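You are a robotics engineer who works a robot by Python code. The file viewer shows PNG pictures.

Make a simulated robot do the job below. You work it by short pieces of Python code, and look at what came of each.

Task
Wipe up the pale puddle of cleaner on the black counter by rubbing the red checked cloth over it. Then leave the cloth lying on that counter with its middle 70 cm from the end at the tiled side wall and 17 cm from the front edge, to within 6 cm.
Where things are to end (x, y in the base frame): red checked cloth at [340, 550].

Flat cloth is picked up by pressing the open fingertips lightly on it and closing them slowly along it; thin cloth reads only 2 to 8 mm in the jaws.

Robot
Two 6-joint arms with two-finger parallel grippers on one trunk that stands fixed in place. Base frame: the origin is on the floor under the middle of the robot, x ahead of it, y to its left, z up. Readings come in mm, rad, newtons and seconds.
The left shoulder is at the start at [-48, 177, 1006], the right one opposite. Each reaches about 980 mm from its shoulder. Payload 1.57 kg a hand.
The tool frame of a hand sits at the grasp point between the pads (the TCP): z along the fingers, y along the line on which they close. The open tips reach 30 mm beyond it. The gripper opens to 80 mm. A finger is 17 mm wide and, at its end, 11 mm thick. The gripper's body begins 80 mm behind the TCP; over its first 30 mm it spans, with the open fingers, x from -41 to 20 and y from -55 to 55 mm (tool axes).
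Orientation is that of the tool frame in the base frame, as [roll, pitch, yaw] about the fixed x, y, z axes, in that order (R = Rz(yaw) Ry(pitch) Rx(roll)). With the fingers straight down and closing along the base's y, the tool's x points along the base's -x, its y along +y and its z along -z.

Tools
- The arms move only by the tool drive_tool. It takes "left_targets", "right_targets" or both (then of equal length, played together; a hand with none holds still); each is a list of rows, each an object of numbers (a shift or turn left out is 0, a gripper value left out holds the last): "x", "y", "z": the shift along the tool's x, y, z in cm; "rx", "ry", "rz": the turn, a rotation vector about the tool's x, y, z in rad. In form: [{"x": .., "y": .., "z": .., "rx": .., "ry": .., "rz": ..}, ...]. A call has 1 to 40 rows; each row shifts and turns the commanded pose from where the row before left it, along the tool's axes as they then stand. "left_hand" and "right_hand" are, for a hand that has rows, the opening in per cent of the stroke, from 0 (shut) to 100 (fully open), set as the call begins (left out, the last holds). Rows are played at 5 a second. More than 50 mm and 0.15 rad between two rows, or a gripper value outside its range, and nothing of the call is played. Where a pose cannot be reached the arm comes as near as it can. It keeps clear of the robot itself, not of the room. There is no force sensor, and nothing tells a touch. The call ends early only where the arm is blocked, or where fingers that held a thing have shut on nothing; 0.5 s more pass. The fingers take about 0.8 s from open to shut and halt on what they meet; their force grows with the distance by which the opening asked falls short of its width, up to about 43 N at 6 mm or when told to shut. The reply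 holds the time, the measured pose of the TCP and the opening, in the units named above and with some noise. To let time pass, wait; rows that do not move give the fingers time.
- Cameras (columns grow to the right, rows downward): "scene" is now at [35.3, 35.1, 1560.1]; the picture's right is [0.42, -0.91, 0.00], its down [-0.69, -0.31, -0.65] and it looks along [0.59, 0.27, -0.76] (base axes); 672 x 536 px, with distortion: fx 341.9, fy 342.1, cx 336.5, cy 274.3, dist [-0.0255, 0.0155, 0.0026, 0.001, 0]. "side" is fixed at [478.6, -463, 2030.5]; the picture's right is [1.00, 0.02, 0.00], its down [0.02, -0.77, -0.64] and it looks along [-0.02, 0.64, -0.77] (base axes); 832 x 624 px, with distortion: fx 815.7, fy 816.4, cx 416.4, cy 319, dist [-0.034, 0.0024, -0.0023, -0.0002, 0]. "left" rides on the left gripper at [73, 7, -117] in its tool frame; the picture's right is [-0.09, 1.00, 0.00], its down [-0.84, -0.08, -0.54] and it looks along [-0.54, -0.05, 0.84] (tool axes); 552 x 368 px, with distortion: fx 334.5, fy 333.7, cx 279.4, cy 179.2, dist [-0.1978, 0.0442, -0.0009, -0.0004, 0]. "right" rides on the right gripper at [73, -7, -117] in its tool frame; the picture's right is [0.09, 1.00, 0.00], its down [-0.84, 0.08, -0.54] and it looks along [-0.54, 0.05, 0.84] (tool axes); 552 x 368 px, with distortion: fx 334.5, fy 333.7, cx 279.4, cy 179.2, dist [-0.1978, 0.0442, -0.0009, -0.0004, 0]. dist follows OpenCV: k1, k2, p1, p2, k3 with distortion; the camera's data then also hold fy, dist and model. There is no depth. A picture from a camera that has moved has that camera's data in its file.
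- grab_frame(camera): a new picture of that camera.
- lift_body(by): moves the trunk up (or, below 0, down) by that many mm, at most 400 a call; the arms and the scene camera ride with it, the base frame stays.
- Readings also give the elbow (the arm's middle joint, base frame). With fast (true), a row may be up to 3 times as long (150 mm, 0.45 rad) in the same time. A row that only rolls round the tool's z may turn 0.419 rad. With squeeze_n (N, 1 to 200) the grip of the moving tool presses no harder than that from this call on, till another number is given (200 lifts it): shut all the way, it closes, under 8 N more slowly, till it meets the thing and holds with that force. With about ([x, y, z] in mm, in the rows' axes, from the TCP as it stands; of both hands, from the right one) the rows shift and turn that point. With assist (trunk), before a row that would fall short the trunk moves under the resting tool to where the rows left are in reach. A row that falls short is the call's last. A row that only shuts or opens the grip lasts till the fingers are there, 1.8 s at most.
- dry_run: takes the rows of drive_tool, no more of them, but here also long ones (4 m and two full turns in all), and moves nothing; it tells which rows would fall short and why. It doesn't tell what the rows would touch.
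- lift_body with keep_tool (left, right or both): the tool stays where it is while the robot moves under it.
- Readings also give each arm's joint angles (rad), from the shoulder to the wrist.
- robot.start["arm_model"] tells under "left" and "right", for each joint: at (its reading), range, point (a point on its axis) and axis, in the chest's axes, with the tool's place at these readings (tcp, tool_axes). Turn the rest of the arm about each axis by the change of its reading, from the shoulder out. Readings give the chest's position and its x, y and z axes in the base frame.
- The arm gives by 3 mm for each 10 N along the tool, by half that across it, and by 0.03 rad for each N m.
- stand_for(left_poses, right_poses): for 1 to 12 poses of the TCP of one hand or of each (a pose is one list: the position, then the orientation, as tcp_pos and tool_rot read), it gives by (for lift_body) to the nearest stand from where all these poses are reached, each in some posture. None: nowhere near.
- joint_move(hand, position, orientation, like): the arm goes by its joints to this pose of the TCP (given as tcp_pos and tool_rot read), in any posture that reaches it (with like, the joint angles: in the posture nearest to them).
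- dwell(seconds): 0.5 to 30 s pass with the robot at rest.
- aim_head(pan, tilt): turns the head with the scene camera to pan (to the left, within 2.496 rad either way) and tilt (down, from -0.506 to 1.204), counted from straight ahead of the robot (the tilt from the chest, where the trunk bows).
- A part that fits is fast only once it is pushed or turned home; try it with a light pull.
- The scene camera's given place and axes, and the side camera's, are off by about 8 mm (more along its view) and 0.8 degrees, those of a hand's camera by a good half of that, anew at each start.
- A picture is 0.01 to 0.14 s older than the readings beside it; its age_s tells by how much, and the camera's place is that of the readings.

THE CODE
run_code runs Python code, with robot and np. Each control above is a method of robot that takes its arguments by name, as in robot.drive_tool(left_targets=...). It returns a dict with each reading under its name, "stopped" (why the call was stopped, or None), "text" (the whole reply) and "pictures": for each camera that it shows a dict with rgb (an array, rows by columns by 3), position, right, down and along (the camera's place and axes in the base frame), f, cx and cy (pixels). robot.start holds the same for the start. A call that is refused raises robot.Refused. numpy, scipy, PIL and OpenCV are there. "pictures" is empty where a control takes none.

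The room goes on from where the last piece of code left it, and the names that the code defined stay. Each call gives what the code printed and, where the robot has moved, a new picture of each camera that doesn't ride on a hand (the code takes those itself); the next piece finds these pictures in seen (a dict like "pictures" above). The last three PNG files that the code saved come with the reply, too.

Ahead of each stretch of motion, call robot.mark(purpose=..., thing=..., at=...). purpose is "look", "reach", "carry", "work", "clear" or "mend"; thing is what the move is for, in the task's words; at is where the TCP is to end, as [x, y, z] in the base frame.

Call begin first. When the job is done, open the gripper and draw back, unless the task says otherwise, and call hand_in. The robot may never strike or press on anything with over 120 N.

Request:
begin()

```text
The code runs in /workdir/runs/start0.
clock: 0.0
left_tcp_pos: [269.1, 417.4, 1104.5]
left_tool_rot: [-3.141, -0.001, -3.139]
left_opening: 80.1
left_joint angles: [0.719, -0.15, 0.0, 1.517, 0.086, 1.473, -0.723]
left_elbow: [-44.1, 141.6, 1348.6]
right_tcp_pos: [482.7, 34.1, 1094.9]
right_tool_rot: [-3.141, 0.0, -3.141]
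right_opening: 79.9
right_joint angles: [-0.41, 0.347, 0.0, 1.407, -0.052, 1.452, 0.412]
right_elbow: [100.9, -130.9, 1313.0]
trunk travel left (down, up): [-287.0, 40.0]
chest position: [-77.8, -0.1, 1009.6]
chest axes: [[0.9916, 0.0004, -0.1295], [-0.0004, 1.0, 0.0], [0.1295, 0.0001, 0.9916]]
head pan, tilt: [0.428, 0.859]
at 0 s; pictures: scene, side
```

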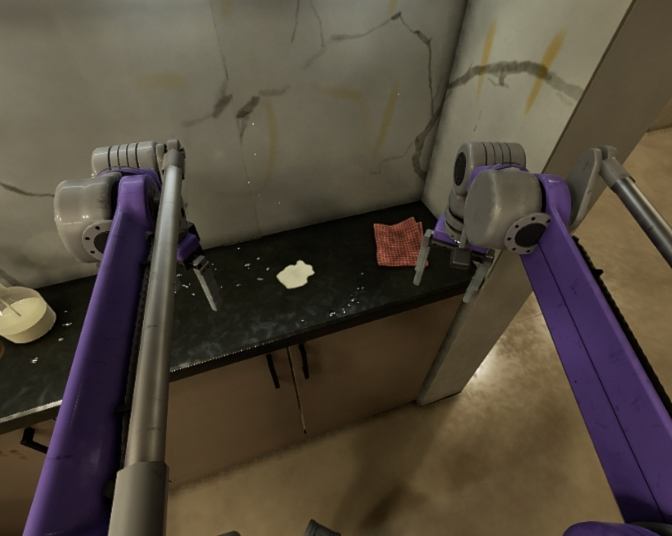

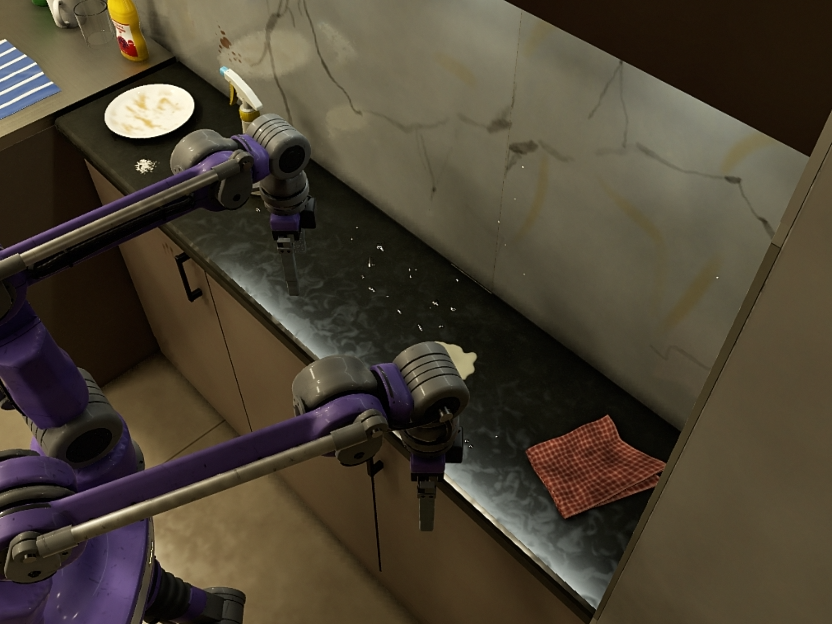

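```python
import cv2, json
from PIL import Image
print({k:(v if k not in('pictures','text') else '') for k,v in robot.start.items()})
P={}
for c in ['scene','side','left','right']:
    r=robot.grab_frame(camera=c)
    P[c]=r['pictures'][c]
    print(c,{k:v for k,v in P[c].items() if k!='rgb'})
def save(name,img,s=1,box=None):
    if box: img=img[box[1]:box[3],box[0]:box[2]]
    Image.fromarray(cv2.resize(img,None,fx=s,fy=s,interpolation=cv2.INTER_CUBIC)).save(name)
save('scene.png',P['scene']['rgb'],2)
save('left.png',P['left']['rgb'],2)
save('right.png',P['right']['rgb'],2)
```

```text
{'stopped': None, 'text': '', 'clock': 0.0, 'left_tcp_pos': [269.1, 417.4, 1104.5], 'left_tool_rot': [-3.141, -0.001, -3.139], 'left_opening': 80.1, 'left_joint angles': [0.719, -0.15, 0.0, 1.517, 0.086, 1.473, -0.723], 'left_elbow': [-44.1, 141.6, 1348.6], 'right_tcp_pos': [482.7, 34.1, 1094.9], 'right_tool_rot': [-3.141, 0.0, -3.141], 'right_opening': 79.9, 'right_joint angles': [-0.41, 0.347, 0.0, 1.407, -0.052, 1.452, 0.412], 'right_elbow': [100.9, -130.9, 1313.0], 'trunk travel left (down, up)': [-287.0, 40.0], 'chest position': [-77.8, -0.1, 1009.6], 'chest axes': [[0.9916, 0.0004, -0.1295], [-0.0004, 1.0, 0.0], [0.1295, 0.0001, 0.9916]], 'head pan, tilt': [0.428, 0.859], 'pictures': '', 'arm_model': {'left': {'at': [0.71908, -0.15062, 0.0, 1.51704, 0.08552, 1.47306, -0.72274], 'range': [[-2.25147, 2.25147], [-0.90757, 1.46608], [0.0, 0.0], [0.48869, 2.9147], [-2.86234, 2.86234], [-2.00713, 2.00713], [-3.00197, 3.00197]], 'point': [[30.0, 176.6, -161.9], [30.0, 176.6, 0.0], [18.4, 166.4, 101.8], [-8.7, 142.7, 339.3], [229.3, 351.0, 356.3], [304.5, 416.9, 356.3], [313.0, 416.9, 291.9]], 'axis': [[0.0, 0.0, 1.0], [0.0, 0.0, 0.0], [0.0, 0.0, 0.0], [0.0, 0.0, 0.0], [-0.7524, -0.6587, 0.0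], [-0.6563, 0.7497, -0.0854], [-0.1294, -0.0004, 0.9916]], 'slides': [False, False, False, False, False, False, False], 'tcp': [333.0, 417.0, 138.2], 'tool_axes': [[-0.9916, -0.0005, -0.1294], [-0.0005, 1.0, 0.0003], [0.1294, 0.0004, -0.9916]]}, 'right': {'at': [-0.40945, 0.3468, 0.0, 1.40708, -0.05201, 1.45159, 0.41225], 'range': [[-2.25147, 2.25147], [-0.90757, 1.46608], [0.0, 0.0], [0.48869, 2.9147], [-2.86234, 2.86234], [-2.00713, 2.00713], [-3.00197, 3.00197]], 'point': [[30.0, -176.6, -161.9], [30.0, -176.6, 0.0], [62.1, -162.6, 96.8], [137.0, -130.1, 322.8], [423.7, -5.7, 374.4], [515.5, 34.1, 374.4], [523.9, 34.1, 309.9]], 'axis': [[0.0, 0.0, -1.0], [0.0, 0.0, 0.0], [0.0, 0.0, 0.0], [0.0, 0.0, 0.0], [0.9173, 0.3981, 0.0], [-0.3976, 0.9161, -0.0519], [0.1296, 0.0, -0.9916]], 'slides': [False, False, False, False, False, False, False], 'tcp': [544.0, 34.1, 156.2], 'tool_axes': [[-0.9916, -0.0003, -0.1296], [-0.0003, 1.0, 0.0], [0.1296, 0.0, -0.9916]]}}}
scene {'position': array([  35.3,   35.1, 1560.1]), 'right': array([ 0.4153, -0.9097,  0.    ]), 'down': array([-0.6884, -0.3143, -0.6537]), 'along': array([ 0.5947,  0.2715, -0.7567]), 'f': 341.9, 'cx': 336.5, 'cy': 274.3, 'fy': 342.1, 'dist': array([-0.0255,  0.0155,  0.0026,  0.001 ,  0.    ]), 'model': 'radial', 'age_s': 0.032}
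side {'position': array([ 478.6, -463. , 2030.5]), 'right': array([0.9997, 0.0236, 0.    ]), 'down': array([ 0.0181, -0.7669, -0.6415]), 'along': array([-0.0152,  0.6413, -0.7671]), 'f': 815.7, 'cx': 416.4, 'cy': 319.0, 'fy': 816.4, 'dist': array([-0.034 ,  0.0024, -0.0023, -0.0002,  0.    ]), 'model': 'radial', 'age_s': 0.083}
left {'position': array([ 198.6,  423.2, 1220. ]), 'right': array([ 0.0912,  0.9958, -0.    ]), 'down': array([ 0.8368, -0.0766,  0.5421]), 'along': array([ 0.5399, -0.0495, -0.8402]), 'f': 334.5, 'cx': 279.4, 'cy': 179.2, 'fy': 333.7, 'dist': array([-0.1978,  0.0442, -0.0009, -0.0004,  0.    ]), 'model': 'radial', 'age_s': 0.047}
right {'position': array([ 409.5,   26.5, 1211.8]), 'right': array([-9.250e-02,  9.957e-01, -5.000e-04]), 'down': array([0.8363, 0.078 , 0.5428]), 'along': array([ 0.5405,  0.0498, -0.8399]), 'f': 334.5, 'cx': 279.4, 'cy': 179.2, 'fy': 333.7, 'dist': array([-0.1978,  0.0442, -0.0009, -0.0004,  0.    ]), 'model': 'radial', 'age_s': 0.023}
at 0 s; pictures: scene.png, left.png, right.png
```

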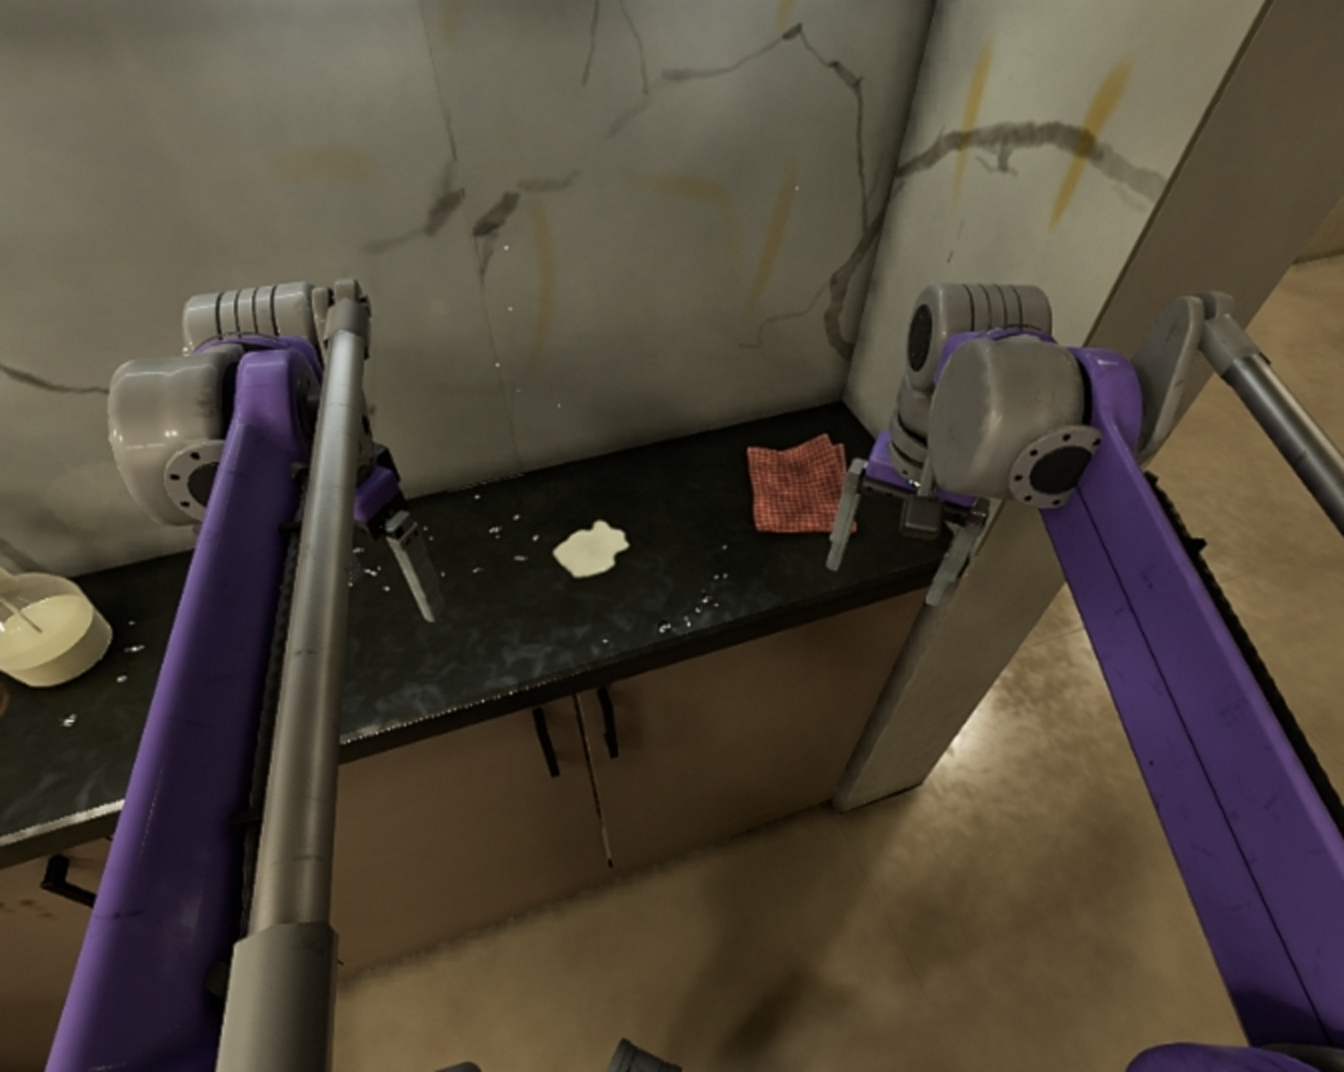

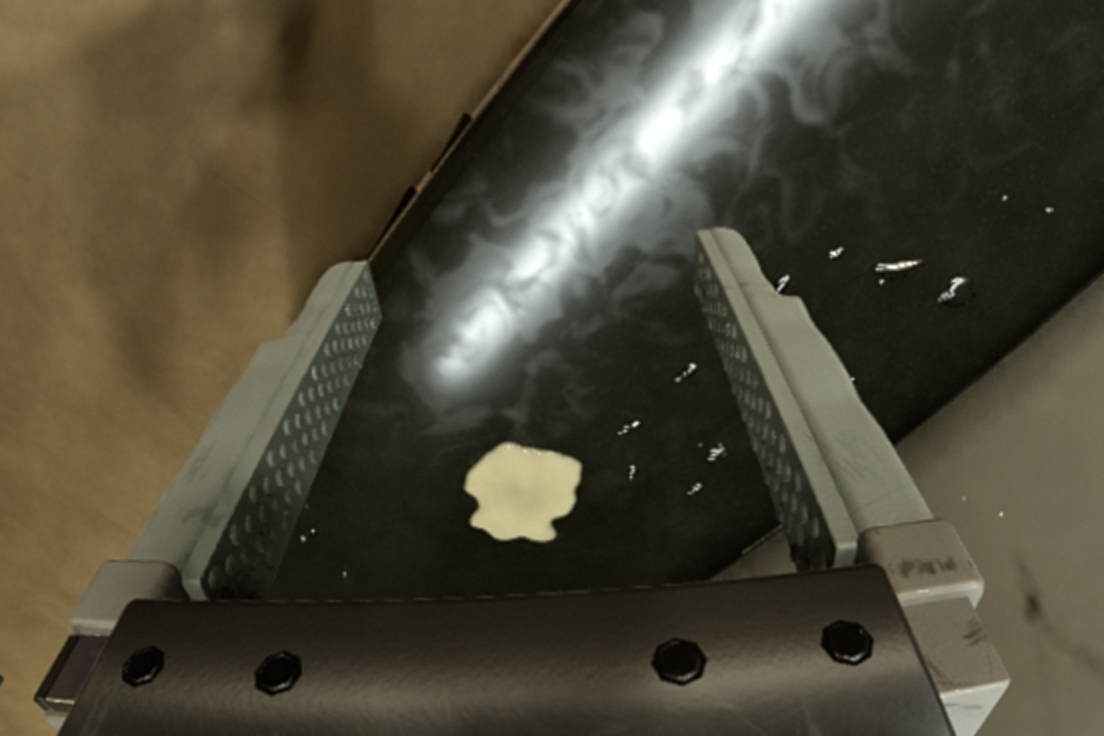

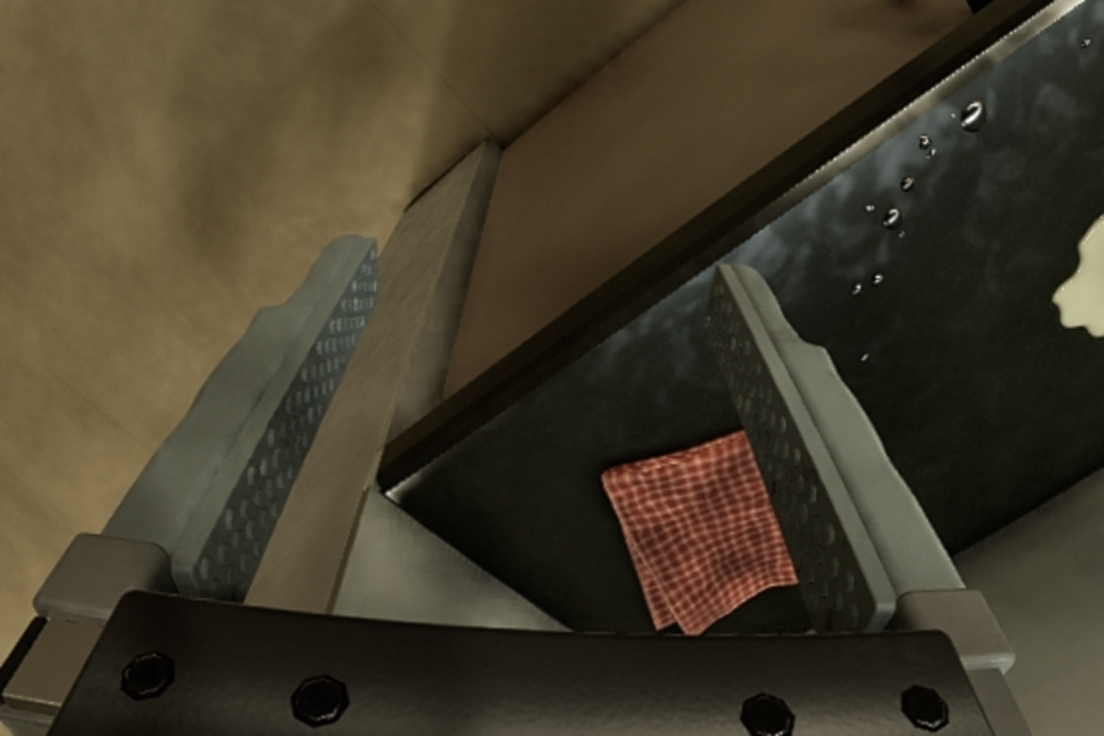

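```python
def ray(p,u,v):
    K=np.array([[p['f'],0,p['cx']],[0,p['fy'],p['cy']],[0,0,1.]])
    x,y=cv2.undistortPointsIter(np.array([[[u,v]]],float),K,np.array(p['dist'],float),None,None,(3,100,1e-9))[0,0]
    d=x*np.array(p['right'])+y*np.array(p['down'])+np.array(p['along'])
    return np.array(p['position'],float),d/np.linalg.norm(d)
def onz(p,u,v,z):
    o,d=ray(p,u,v); return o+d*(z-o[2])/d[2]
def tri(obs):
    A=np.zeros((3,3));b=np.zeros(3);rs=[]
    for p,u,v in obs:
        o,d=ray(p,u,v);M=np.eye(3)-np.outer(d,d);A+=M;b+=M@o;rs.append((o,M))
    X=np.linalg.solve(A,b)
    return X.round(1),[round(np.linalg.norm(M@(X-o)),1) for o,M in rs]
def proj(p,X):
    X=np.atleast_2d(np.array(X,float))-p['position']
    Y=np.stack([X@p['right'],X@p['down'],X@p['along']],1)
    K=np.array([[p['f'],0,p['cx']],[0,p['fy'],p['cy']],[0,0,1.]])
    return cv2.projectPoints(Y,np.zeros(3),np.zeros(3),K,np.array(p['dist'],float))[0][:,0]
save('a.png',P['scene']['rgb'],6,(260,190,480,330))
save('b.png',P['side']['rgb'],4,(420,320,720,624))
save('c.png',P['right']['rgb'],5,(180,170,440,330))
```

```text
at 0 s; pictures: a.png, b.png, c.png
```

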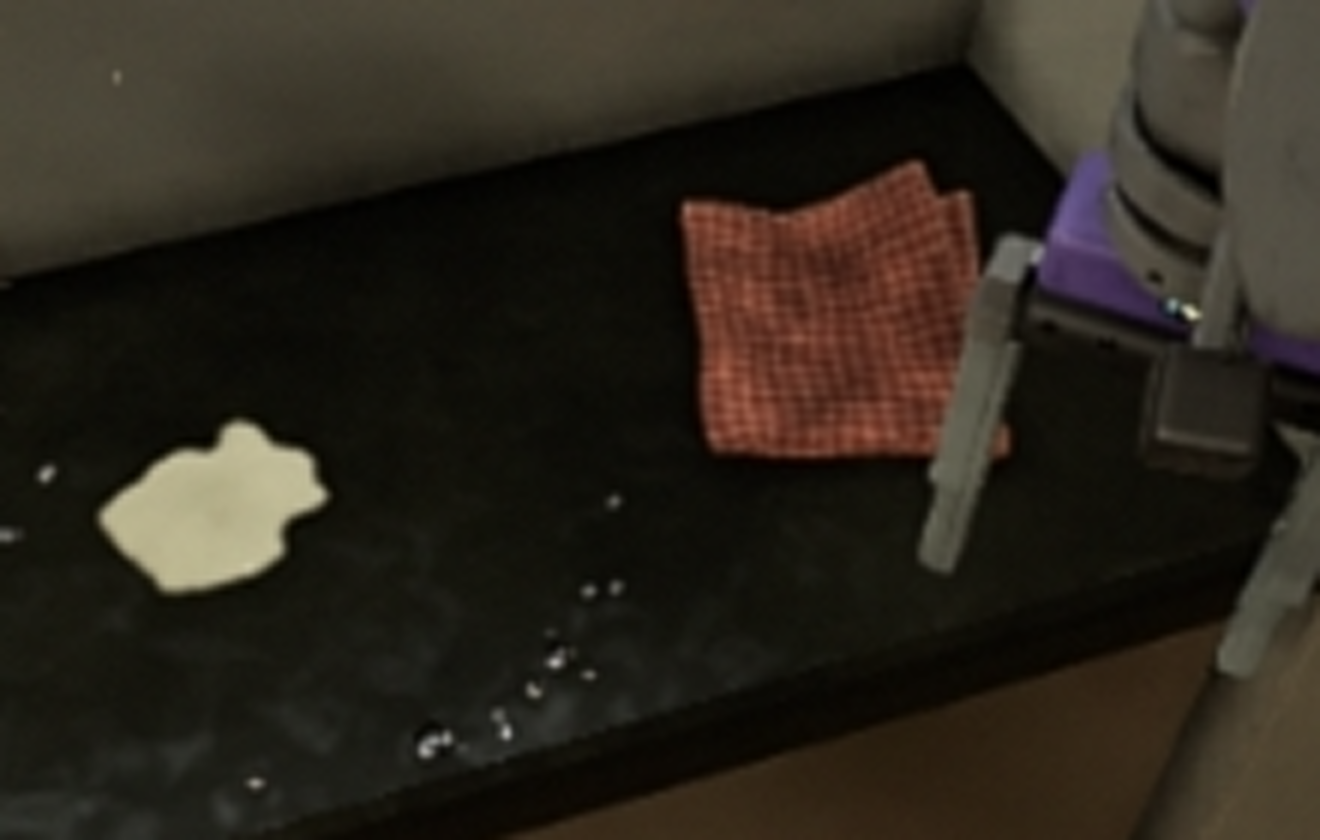

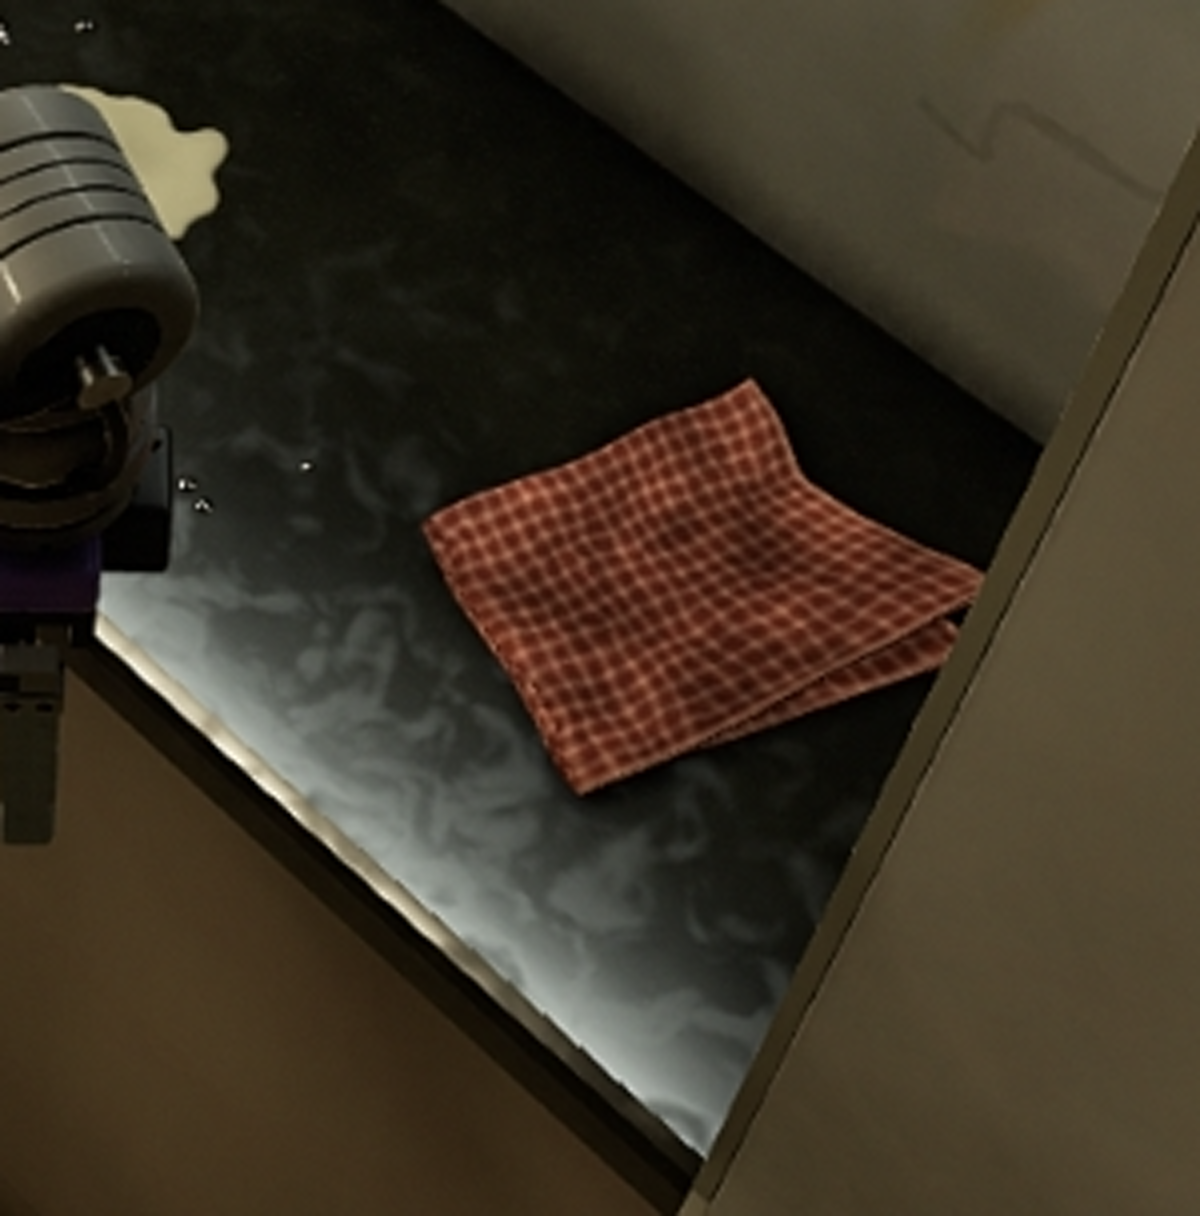

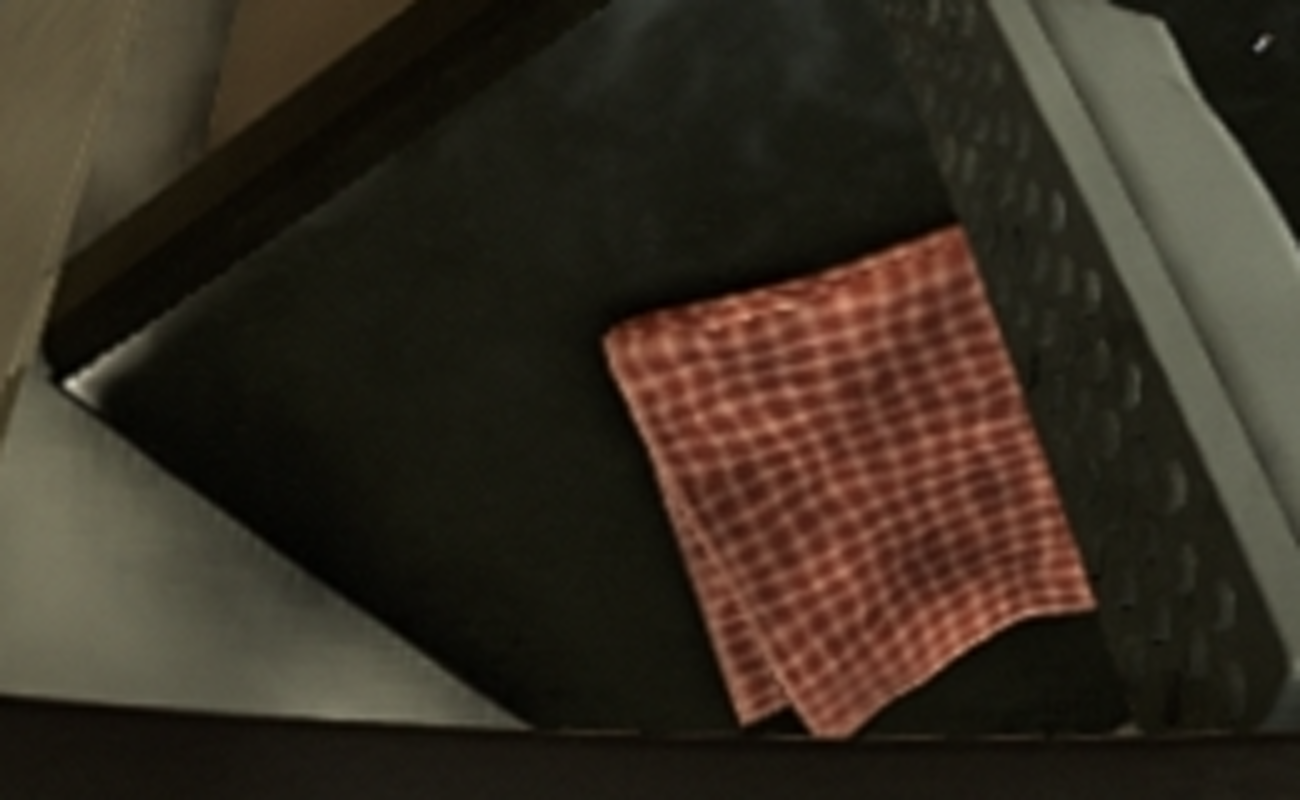

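```python
def cz(cam,s,o): return lambda x,y:(P[cam],o[0]+(x+.5)/s-.5,o[1]+(y+.5)/s-.5)
A=cz('scene',6,(260,190));B=cz('side',4,(420,320));C=cz('right',5,(180,170));L=cz('left',2,(0,0));R2=cz('right',2,(0,0));S2=cz('scene',2,(0,0))
pts={'nl':[A(712,450),B(424,524)],'nr':[A(1010,455),B(581,795),C(605,335)],'fl':[A(684,203),B(752,379)],'frl':[A(970,193),C(742,724)],
'drop':[A(614,500),B(306,465),C(1262,42)],'drop2':[A(589,591),B(186,485),R2(878,279)],'drop3':[A(616,587),B(203,504),R2(857,289)],'bigdrop':[A(433,740),R2(973,116)],
'pud_r':[A(329,495),B(178,239),R2(1052,297),L(470,522)],'pud_far':[A(240,420),B(226,140),L(553,540)],'corner':[B(706,1160),C(62,385)]}
for k,o in pts.items():
    print(k,tri(o))
    if len(o)>2:
        import itertools
        for i,j in itertools.combinations(range(len(o)),2): print('    ',i,j,tri([o[i],o[j]]))
save('a.png',P['side']['rgb'],2)
save('b.png',P['left']['rgb'],4,(200,80,552,300))
save('c.png',P['scene']['rgb'],6,(160,210,340,330))
```

```text
nl (array([630.4, 194.3, 910.2]), [np.float64(11.4), np.float64(11.4)])
nr (array([679.9,  76.9, 913.9]), [np.float64(13.1), np.float64(12.4), np.float64(0.8)])
     0 1 (array([679.9,  76.9, 913.1]), [np.float64(12.7), np.float64(12.7)])
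     0 2 (array([635.7,  67.2, 954.9]), [np.float64(6.2), np.float64(6.2)])
     1 2 (array([683.3,  82. , 916.4]), [np.float64(5.9), np.float64(5.9)])
fl (array([766.5, 258.7, 919.9]), [np.float64(10.9), np.float64(10.9)])
frl (array([763.4, 120.3, 965.9]), [np.float64(0.1), np.float64(0.1)])
drop (array([586.9, 220.2, 908. ]), [np.float64(9.0), np.float64(12.1), np.float64(4.2)])
     0 1 (array([585.5, 221.5, 909.9]), [np.float64(10.4), np.float64(10.4)])
     0 2 (array([587.2, 216.1, 902.6]), [np.float64(3.5), np.float64(3.5)])
     1 2 (array([589.6, 224.5, 908.6]), [np.float64(7.8), np.float64(7.8)])
drop2 (array([539.1, 212.1, 905.4]), [np.float64(9.3), np.float64(11.6), np.float64(3.8)])
     0 1 (array([537.5, 213.1, 907.2]), [np.float64(10.3), np.float64(10.3)])
     0 2 (array([540.4, 209. , 898.3]), [np.float64(4.0), np.float64(4.0)])
     1 2 (array([541.2, 214.9, 908.7]), [np.float64(7.2), np.float64(7.2)])
drop3 (array([545.7, 202.4, 906. ]), [np.float64(9.4), np.float64(12.1), np.float64(4.6)])
     0 1 (array([543.9, 203.9, 907.7]), [np.float64(10.6), np.float64(10.6)])
     0 2 (array([548.9, 200.2, 895.7]), [np.float64(3.9), np.float64(3.9)])
     1 2 (array([547.1, 203.1, 912.8]), [np.float64(7.8), np.float64(7.8)])
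bigdrop (array([448.5, 237.3, 892.5]), [np.float64(2.7), np.float64(2.7)])
pud_r (array([538. , 332.7, 901.8]), [np.float64(6.3), np.float64(13.3), np.float64(3.7), np.float64(5.9)])
     0 1 (array([536.9, 332. , 909.8]), [np.float64(9.5), np.float64(9.5)])
     0 2 (array([538. , 327. , 901.6]), [np.float64(1.6), np.float64(1.6)])
     0 3 (array([541.1, 329. , 893.1]), [np.float64(1.3), np.float64(1.3)])
     1 2 (array([544.8, 354.3, 883.9]), [np.float64(7.0), np.float64(7.0)])
     1 3 (array([534.6, 337. , 906.9]), [np.float64(8.6), np.float64(8.6)])
     2 3 (array([538.7, 330.5, 897.1]), [np.float64(2.7), np.float64(2.7)])
pud_far (array([558.7, 388. , 903.7]), [np.float64(6.7), np.float64(10.6), np.float64(5.5)])
     0 1 (array([559.1, 386.5, 909.2]), [np.float64(8.3), np.float64(8.3)])
     0 2 (array([564.8, 385.5, 892.7]), [np.float64(1.1), np.float64(1.1)])
     1 2 (array([557.4, 391.2, 905.8]), [np.float64(7.6), np.float64(7.6)])
corner (array([714. , -52.2, 915.9]), [np.float64(4.5), np.float64(4.5)])
at 0 s; pictures: a.png, b.png, c.png
```

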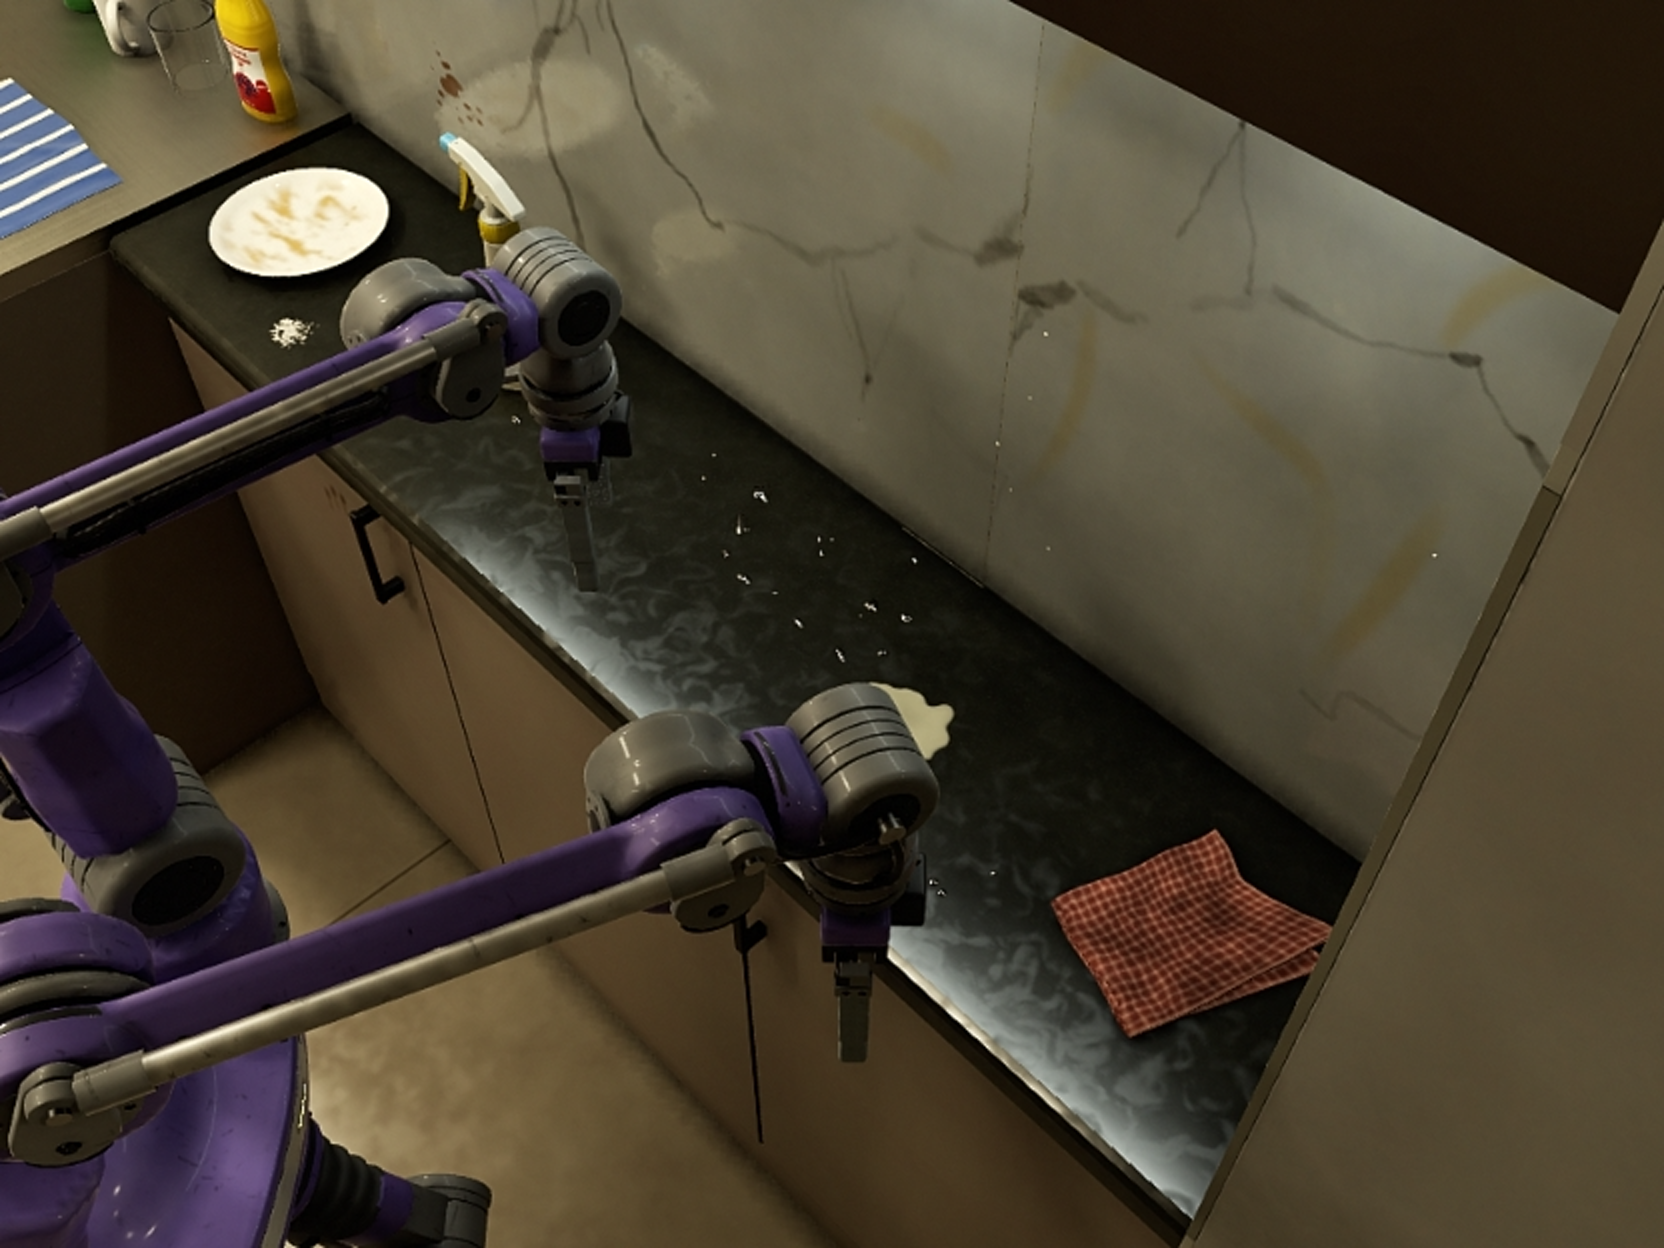

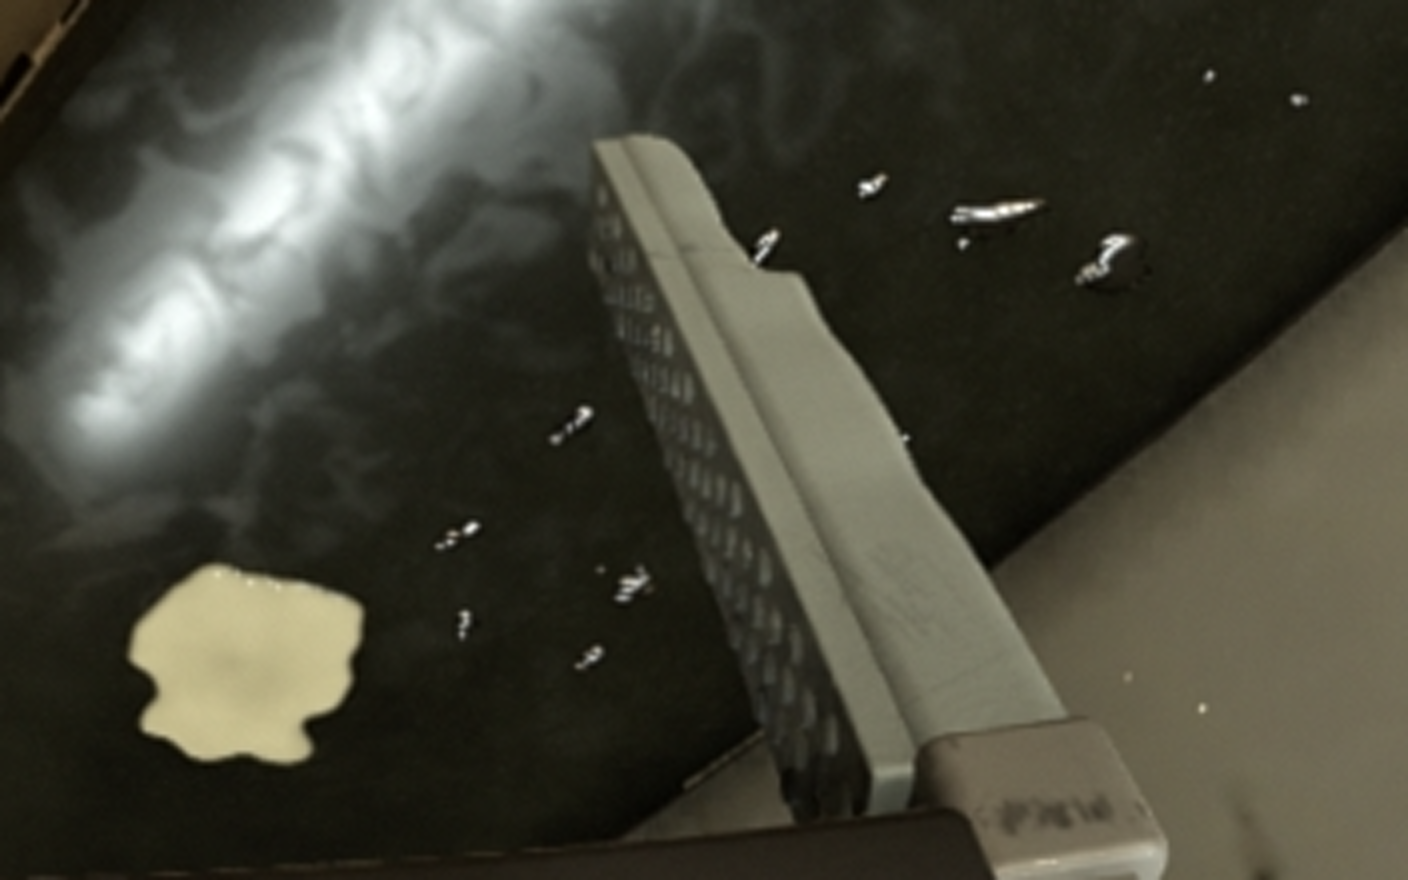

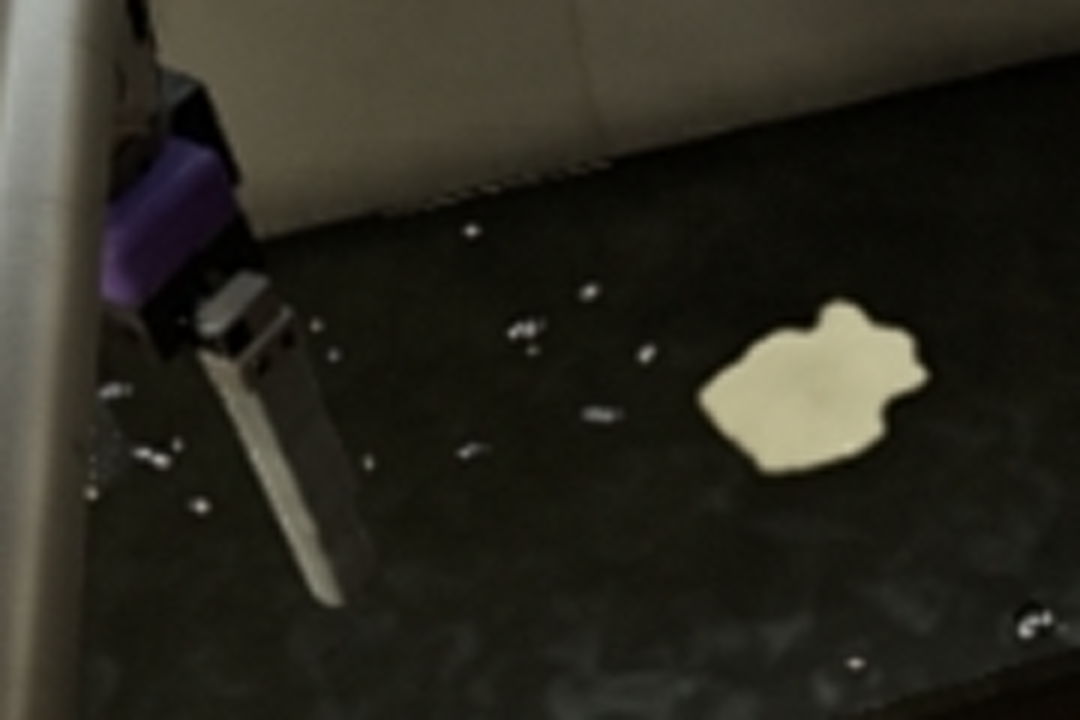

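```python
from scipy.spatial.transform import Rotation as Rot
def Rm(rpy): return Rot.from_euler('xyz',rpy).as_matrix()
st=robot.start
def tips(s,h):
    R=Rm(s[h+'_tool_rot']);t=np.array(s[h+'_tcp_pos']);w=s[h+'_opening']/2
    return np.array([t+R@np.array([x,y,30]) for y in(-w,w) for x in(8.5,-8.5)])
def crop(p,box,s,pts=None,g=1):
    im=p['rgb'][box[1]:box[3],box[0]:box[2]]
    im=(255*(im/255.)**g).astype(np.uint8)
    im=cv2.resize(im,None,fx=s,fy=s,interpolation=cv2.INTER_CUBIC).copy()
    if pts is not None:
        for u,v in proj(p,pts):
            cv2.circle(im,(int((u-box[0]+.5)*s),int((v-box[1]+.5)*s)),3,(255,0,0),-1)
    return im
T=np.vstack([tips(st,'left'),tips(st,'right')])
Image.fromarray(np.vstack([crop(P['left'],(140,100,410,190),5,T[:4],.7),crop(P['right'],(140,100,410,190),5,T[4:],.7)])).save('a.png')
Image.fromarray(np.hstack([crop(P['scene'],(180,250,240,330),8,T,.7),crop(P['scene'],(400,240,500,320),8,T,.7)])).save('b.png')
Image.fromarray(np.hstack([crop(P['side'],(260,230,330,320),8,T,.7),crop(P['side'],(390,460,460,550),8,T,.7)])).save('c.png')
```

```text
at 0 s; pictures: a.png, b.png, c.png
```

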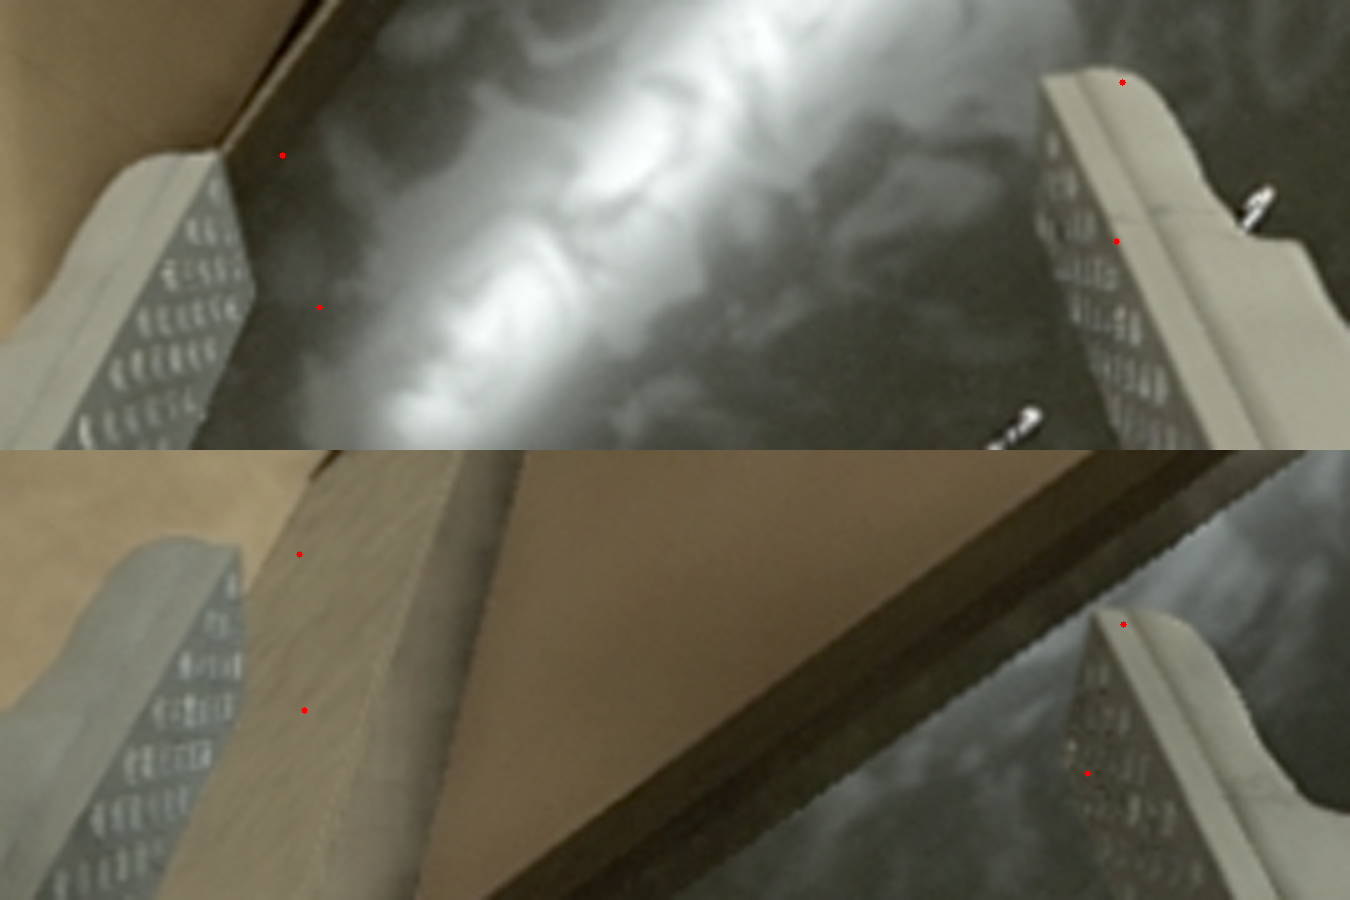

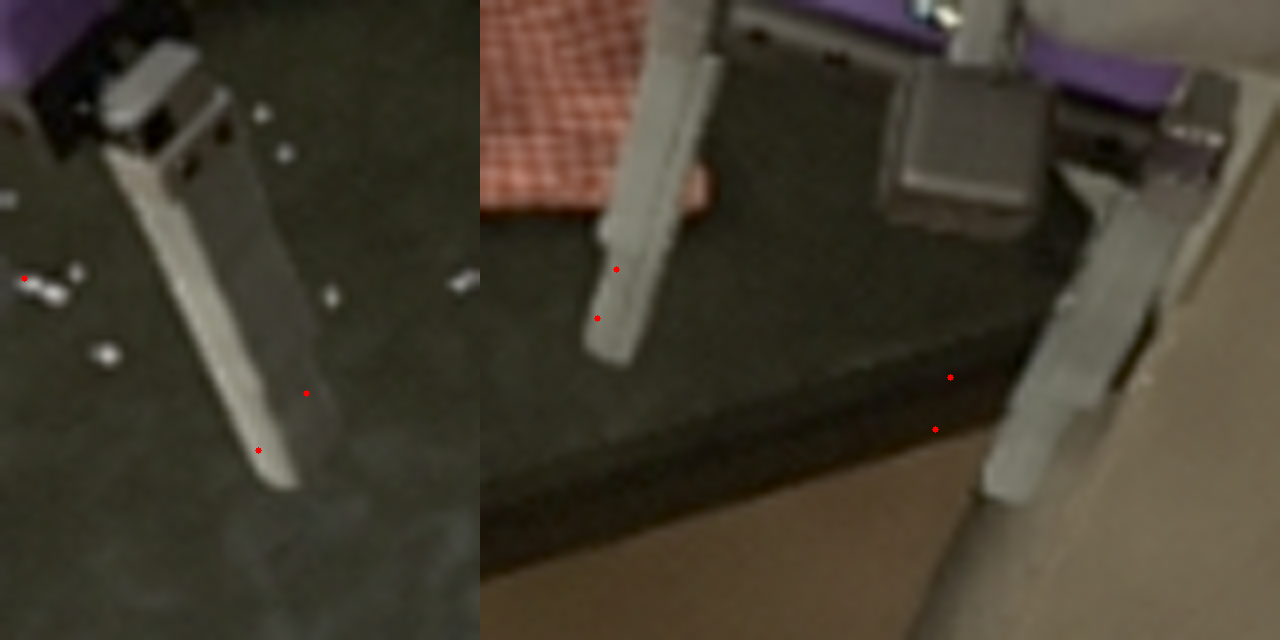

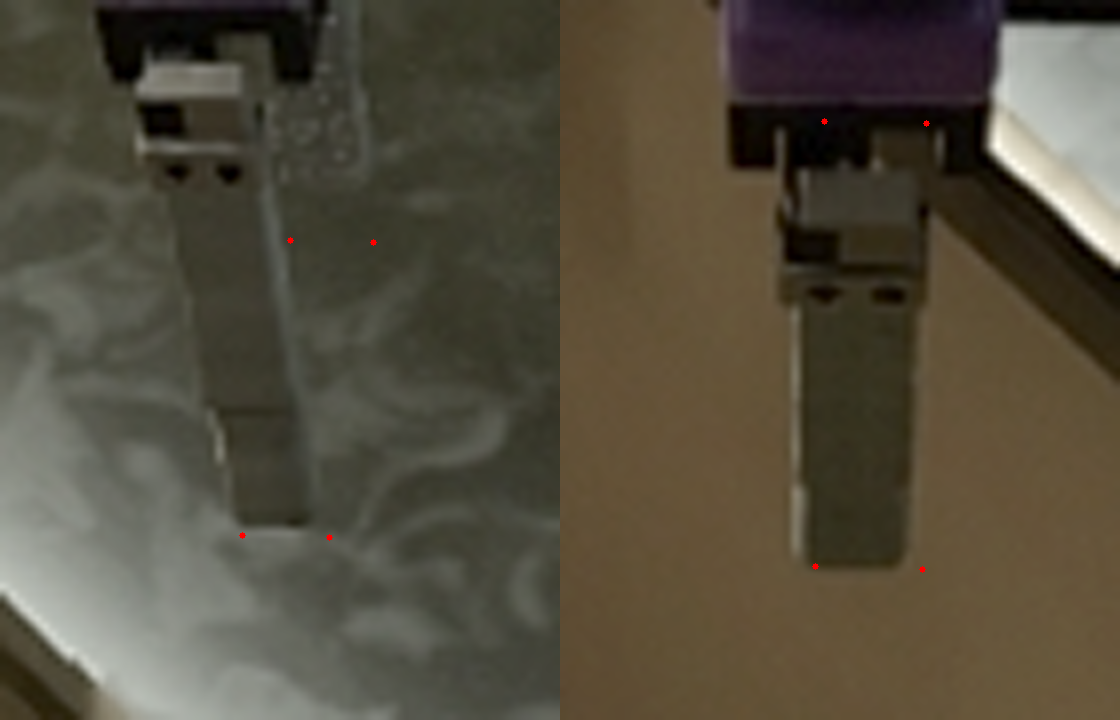

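```python
from scipy.optimize import least_squares
LF=cz('left',5,(140,100));RF=cz('right',5,(140,100));SL=cz('scene',8,(180,250));SR=cz('scene',8,(400,240));DL=cz('side',8,(260,230));DR=cz('side',8,(390,460))
L4=cz('left',4,(200,80));S6=cz('scene',6,(160,210));D2=cz('side',2,(0,0))
for c in P: P[c]['name']=c
def tp(s,h,x,y,z): return np.array(s[h+'_tcp_pos'])+Rm(s[h+'_tool_rot'])@np.array([x,y,z])
known=[(LF(218,152),tp(st,'left',7.8,-40,30)),(LF(255,293),tp(st,'left',-7.8,-40,30)),(LF(1042,76),tp(st,'left',7.8,40,30)),(LF(1036,222),tp(st,'left',-7.8,40,30)),
(RF(238,98),tp(st,'right',7.8,-40,30)),(RF(243,245),tp(st,'right',-7.8,-40,30)),(RF(1097,160),tp(st,'right',7.8,40,30)),(RF(1063,305),tp(st,'right',-7.8,40,30)),
(SL(263,480),tp(st,'left',7.8,-40,30)),(SR(148,366),tp(st,'right',7.8,40,30)),(SR(504,495),tp(st,'right',7.8,-40,30)),
(DL(365,182),tp(st,'left',-7.8,40,30)),(DL(273,524),tp(st,'left',0,-49,27)),(DR(294,567),tp(st,'right',0,-49,27))]
plane={'drop':pts['drop']+[L(345,574)],'drop2':pts['drop2']+[L(303,538)],'drop3':pts['drop3'],'bigdrop':pts['bigdrop'],
'pud_r':[A(329,495),B(178,239),R2(1052,297),L4(139,722)],'pud_far':[A(238,420),B(226,140),L4(309,757)],
'pud_l':[S6(699,397),L4(361,603)],'pud_n':[S6(765,471),L4(210,564)],'pud_notch':[S6(816,325),L4(303,722),B(178,130)],'pud_notch2':[S6(886,406),L4(157,688),R2(1078,262)],
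'd4':[S6(647,353),L4(464,622),D2(881,653)],'d5':[S6(589,291),L4(591,657),D2(906,618)],'d6':[S6(598,414),L4(460,535),D2(840,656)],'d7':[S6(523,329),L4(632,585),D2(870,606)],'d8':[S6(471,451),L4(572,424),D2(798,623)],
'd9':[L4(1209,76),D2(703,478)],'d10':[L4(1298,100),D2(713,455)],'d11':[S6(200,505),L4(871,185),D2(725,554)]}
plane['drop2']=pts['drop2'];plane['d11']=plane['d11'][1:]
free={'nl':pts['nl'],'nr':pts['nr'],'fl':pts['fl'],'frl':pts['frl']}
cams=['scene','side','left','right']
def corr(p,c):
    q=dict(p);M=np.stack([p['right'],p['down'],p['along']],1)
    q['position']=p['position']+M@c[:3];M=M@Rot.from_rotvec(c[3:]).as_matrix()
    q['right'],q['down'],q['along']=M.T;return q
def BA(known,plane,free,verbose=True):
    x0=np.r_[np.zeros(24),900,np.concatenate([tri(o)[0][:2] for o in plane.values()]),np.concatenate([tri(o)[0] for o in free.values()])]
    def res(x,show=False):
        cc={c:x[6*i:6*i+6] for i,c in enumerate(cams)};r=[]
        for c in cams:
            k=1 if c in('scene','side') else .6
            r+=list(cc[c]/(k*np.array([5,5,8,.009,.009,.009])))
        def e(o,X,n):
            d=proj(corr(o[0],cc[o[0]['name']]),X)[0]-o[1:]
            if show and np.linalg.norm(d)>1.3: print(n,o[0]['name'],d.round(1))
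            return list(d/.7)
        for o,X in known: r+=e(o,X,'known')
        i=25
        for n,os in plane.items():
            X=np.r_[x[i:i+2],x[24]];i+=2
            for o in os:r+=e(o,X,n)
            if show:print(n,X.round(1))
        for n,os in free.items():
            X=x[i:i+3];i+=3
            for o in os:r+=e(o,X,n)
            if show:print(n,X.round(1))
        return np.array(r)
    s=least_squares(res,x0,loss='soft_l1',f_scale=2,x_scale='jac')
    res(s.x,verbose);cov=np.linalg.inv(s.jac.T@s.jac)
    print('z',s.x[24],'+-',np.sqrt(cov[24,24]));print(s.x[:24].reshape(4,6).round(4))
    return {c:s.x[6*i:6*i+6] for i,c in enumerate(cams)},s.x[24]
np.set_printoptions(suppress=True)
CC,Z=BA(known,plane,free)
```

```text
known side [-0.3 -1.7]
drop [594.4 227.4 898.6]
drop2 [545.4 217.6 898.6]
drop3 [552.4 207.9 898.6]
bigdrop [452.1 241.6 898.6]
pud_r left [0.6 1.4]
pud_r [542.9 337.  898.6]
pud_far [564.5 393.4 898.6]
pud_l [490.7 418.3 898.6]
pud_n [469.3 372.1 898.6]
pud_notch [544.8 394.5 898.6]
pud_notch2 left [-0.3 -1.4]
pud_notch2 [520.7 345.9 898.6]
d4 [502.3 451.7 898.6]
d5 [523.7 494.3 898.6]
d6 [465.1 450.7 898.6]
d7 [491.7 507.  898.6]
d8 [426.1 485.9 898.6]
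d9 [326.7 666.9 898.6]
d10 [334.6 699.2 898.6]
d11 [354.6 568.2 898.6]
nl [639.3 200.5 900.2]
nr [691.5  84.8 901.1]
fl [777.  268.  906.8]
frl [837.8 145.7 912.1]
z 898.5757072969931 +- 1.5379520709283923
[[ -2.0987 -10.3119  14.7625  -0.0022  -0.0057  -0.019 ]
 [ -0.3253  -5.1798  -3.1719  -0.0114   0.0018  -0.0022]
 [  6.5059  -0.0106  -3.0301  -0.009    0.0042   0.0021]
 [  2.0557   0.7974   6.2954   0.0013   0.0119   0.0081]]
at 0 s; pictures: none, as the robot has not moved
```

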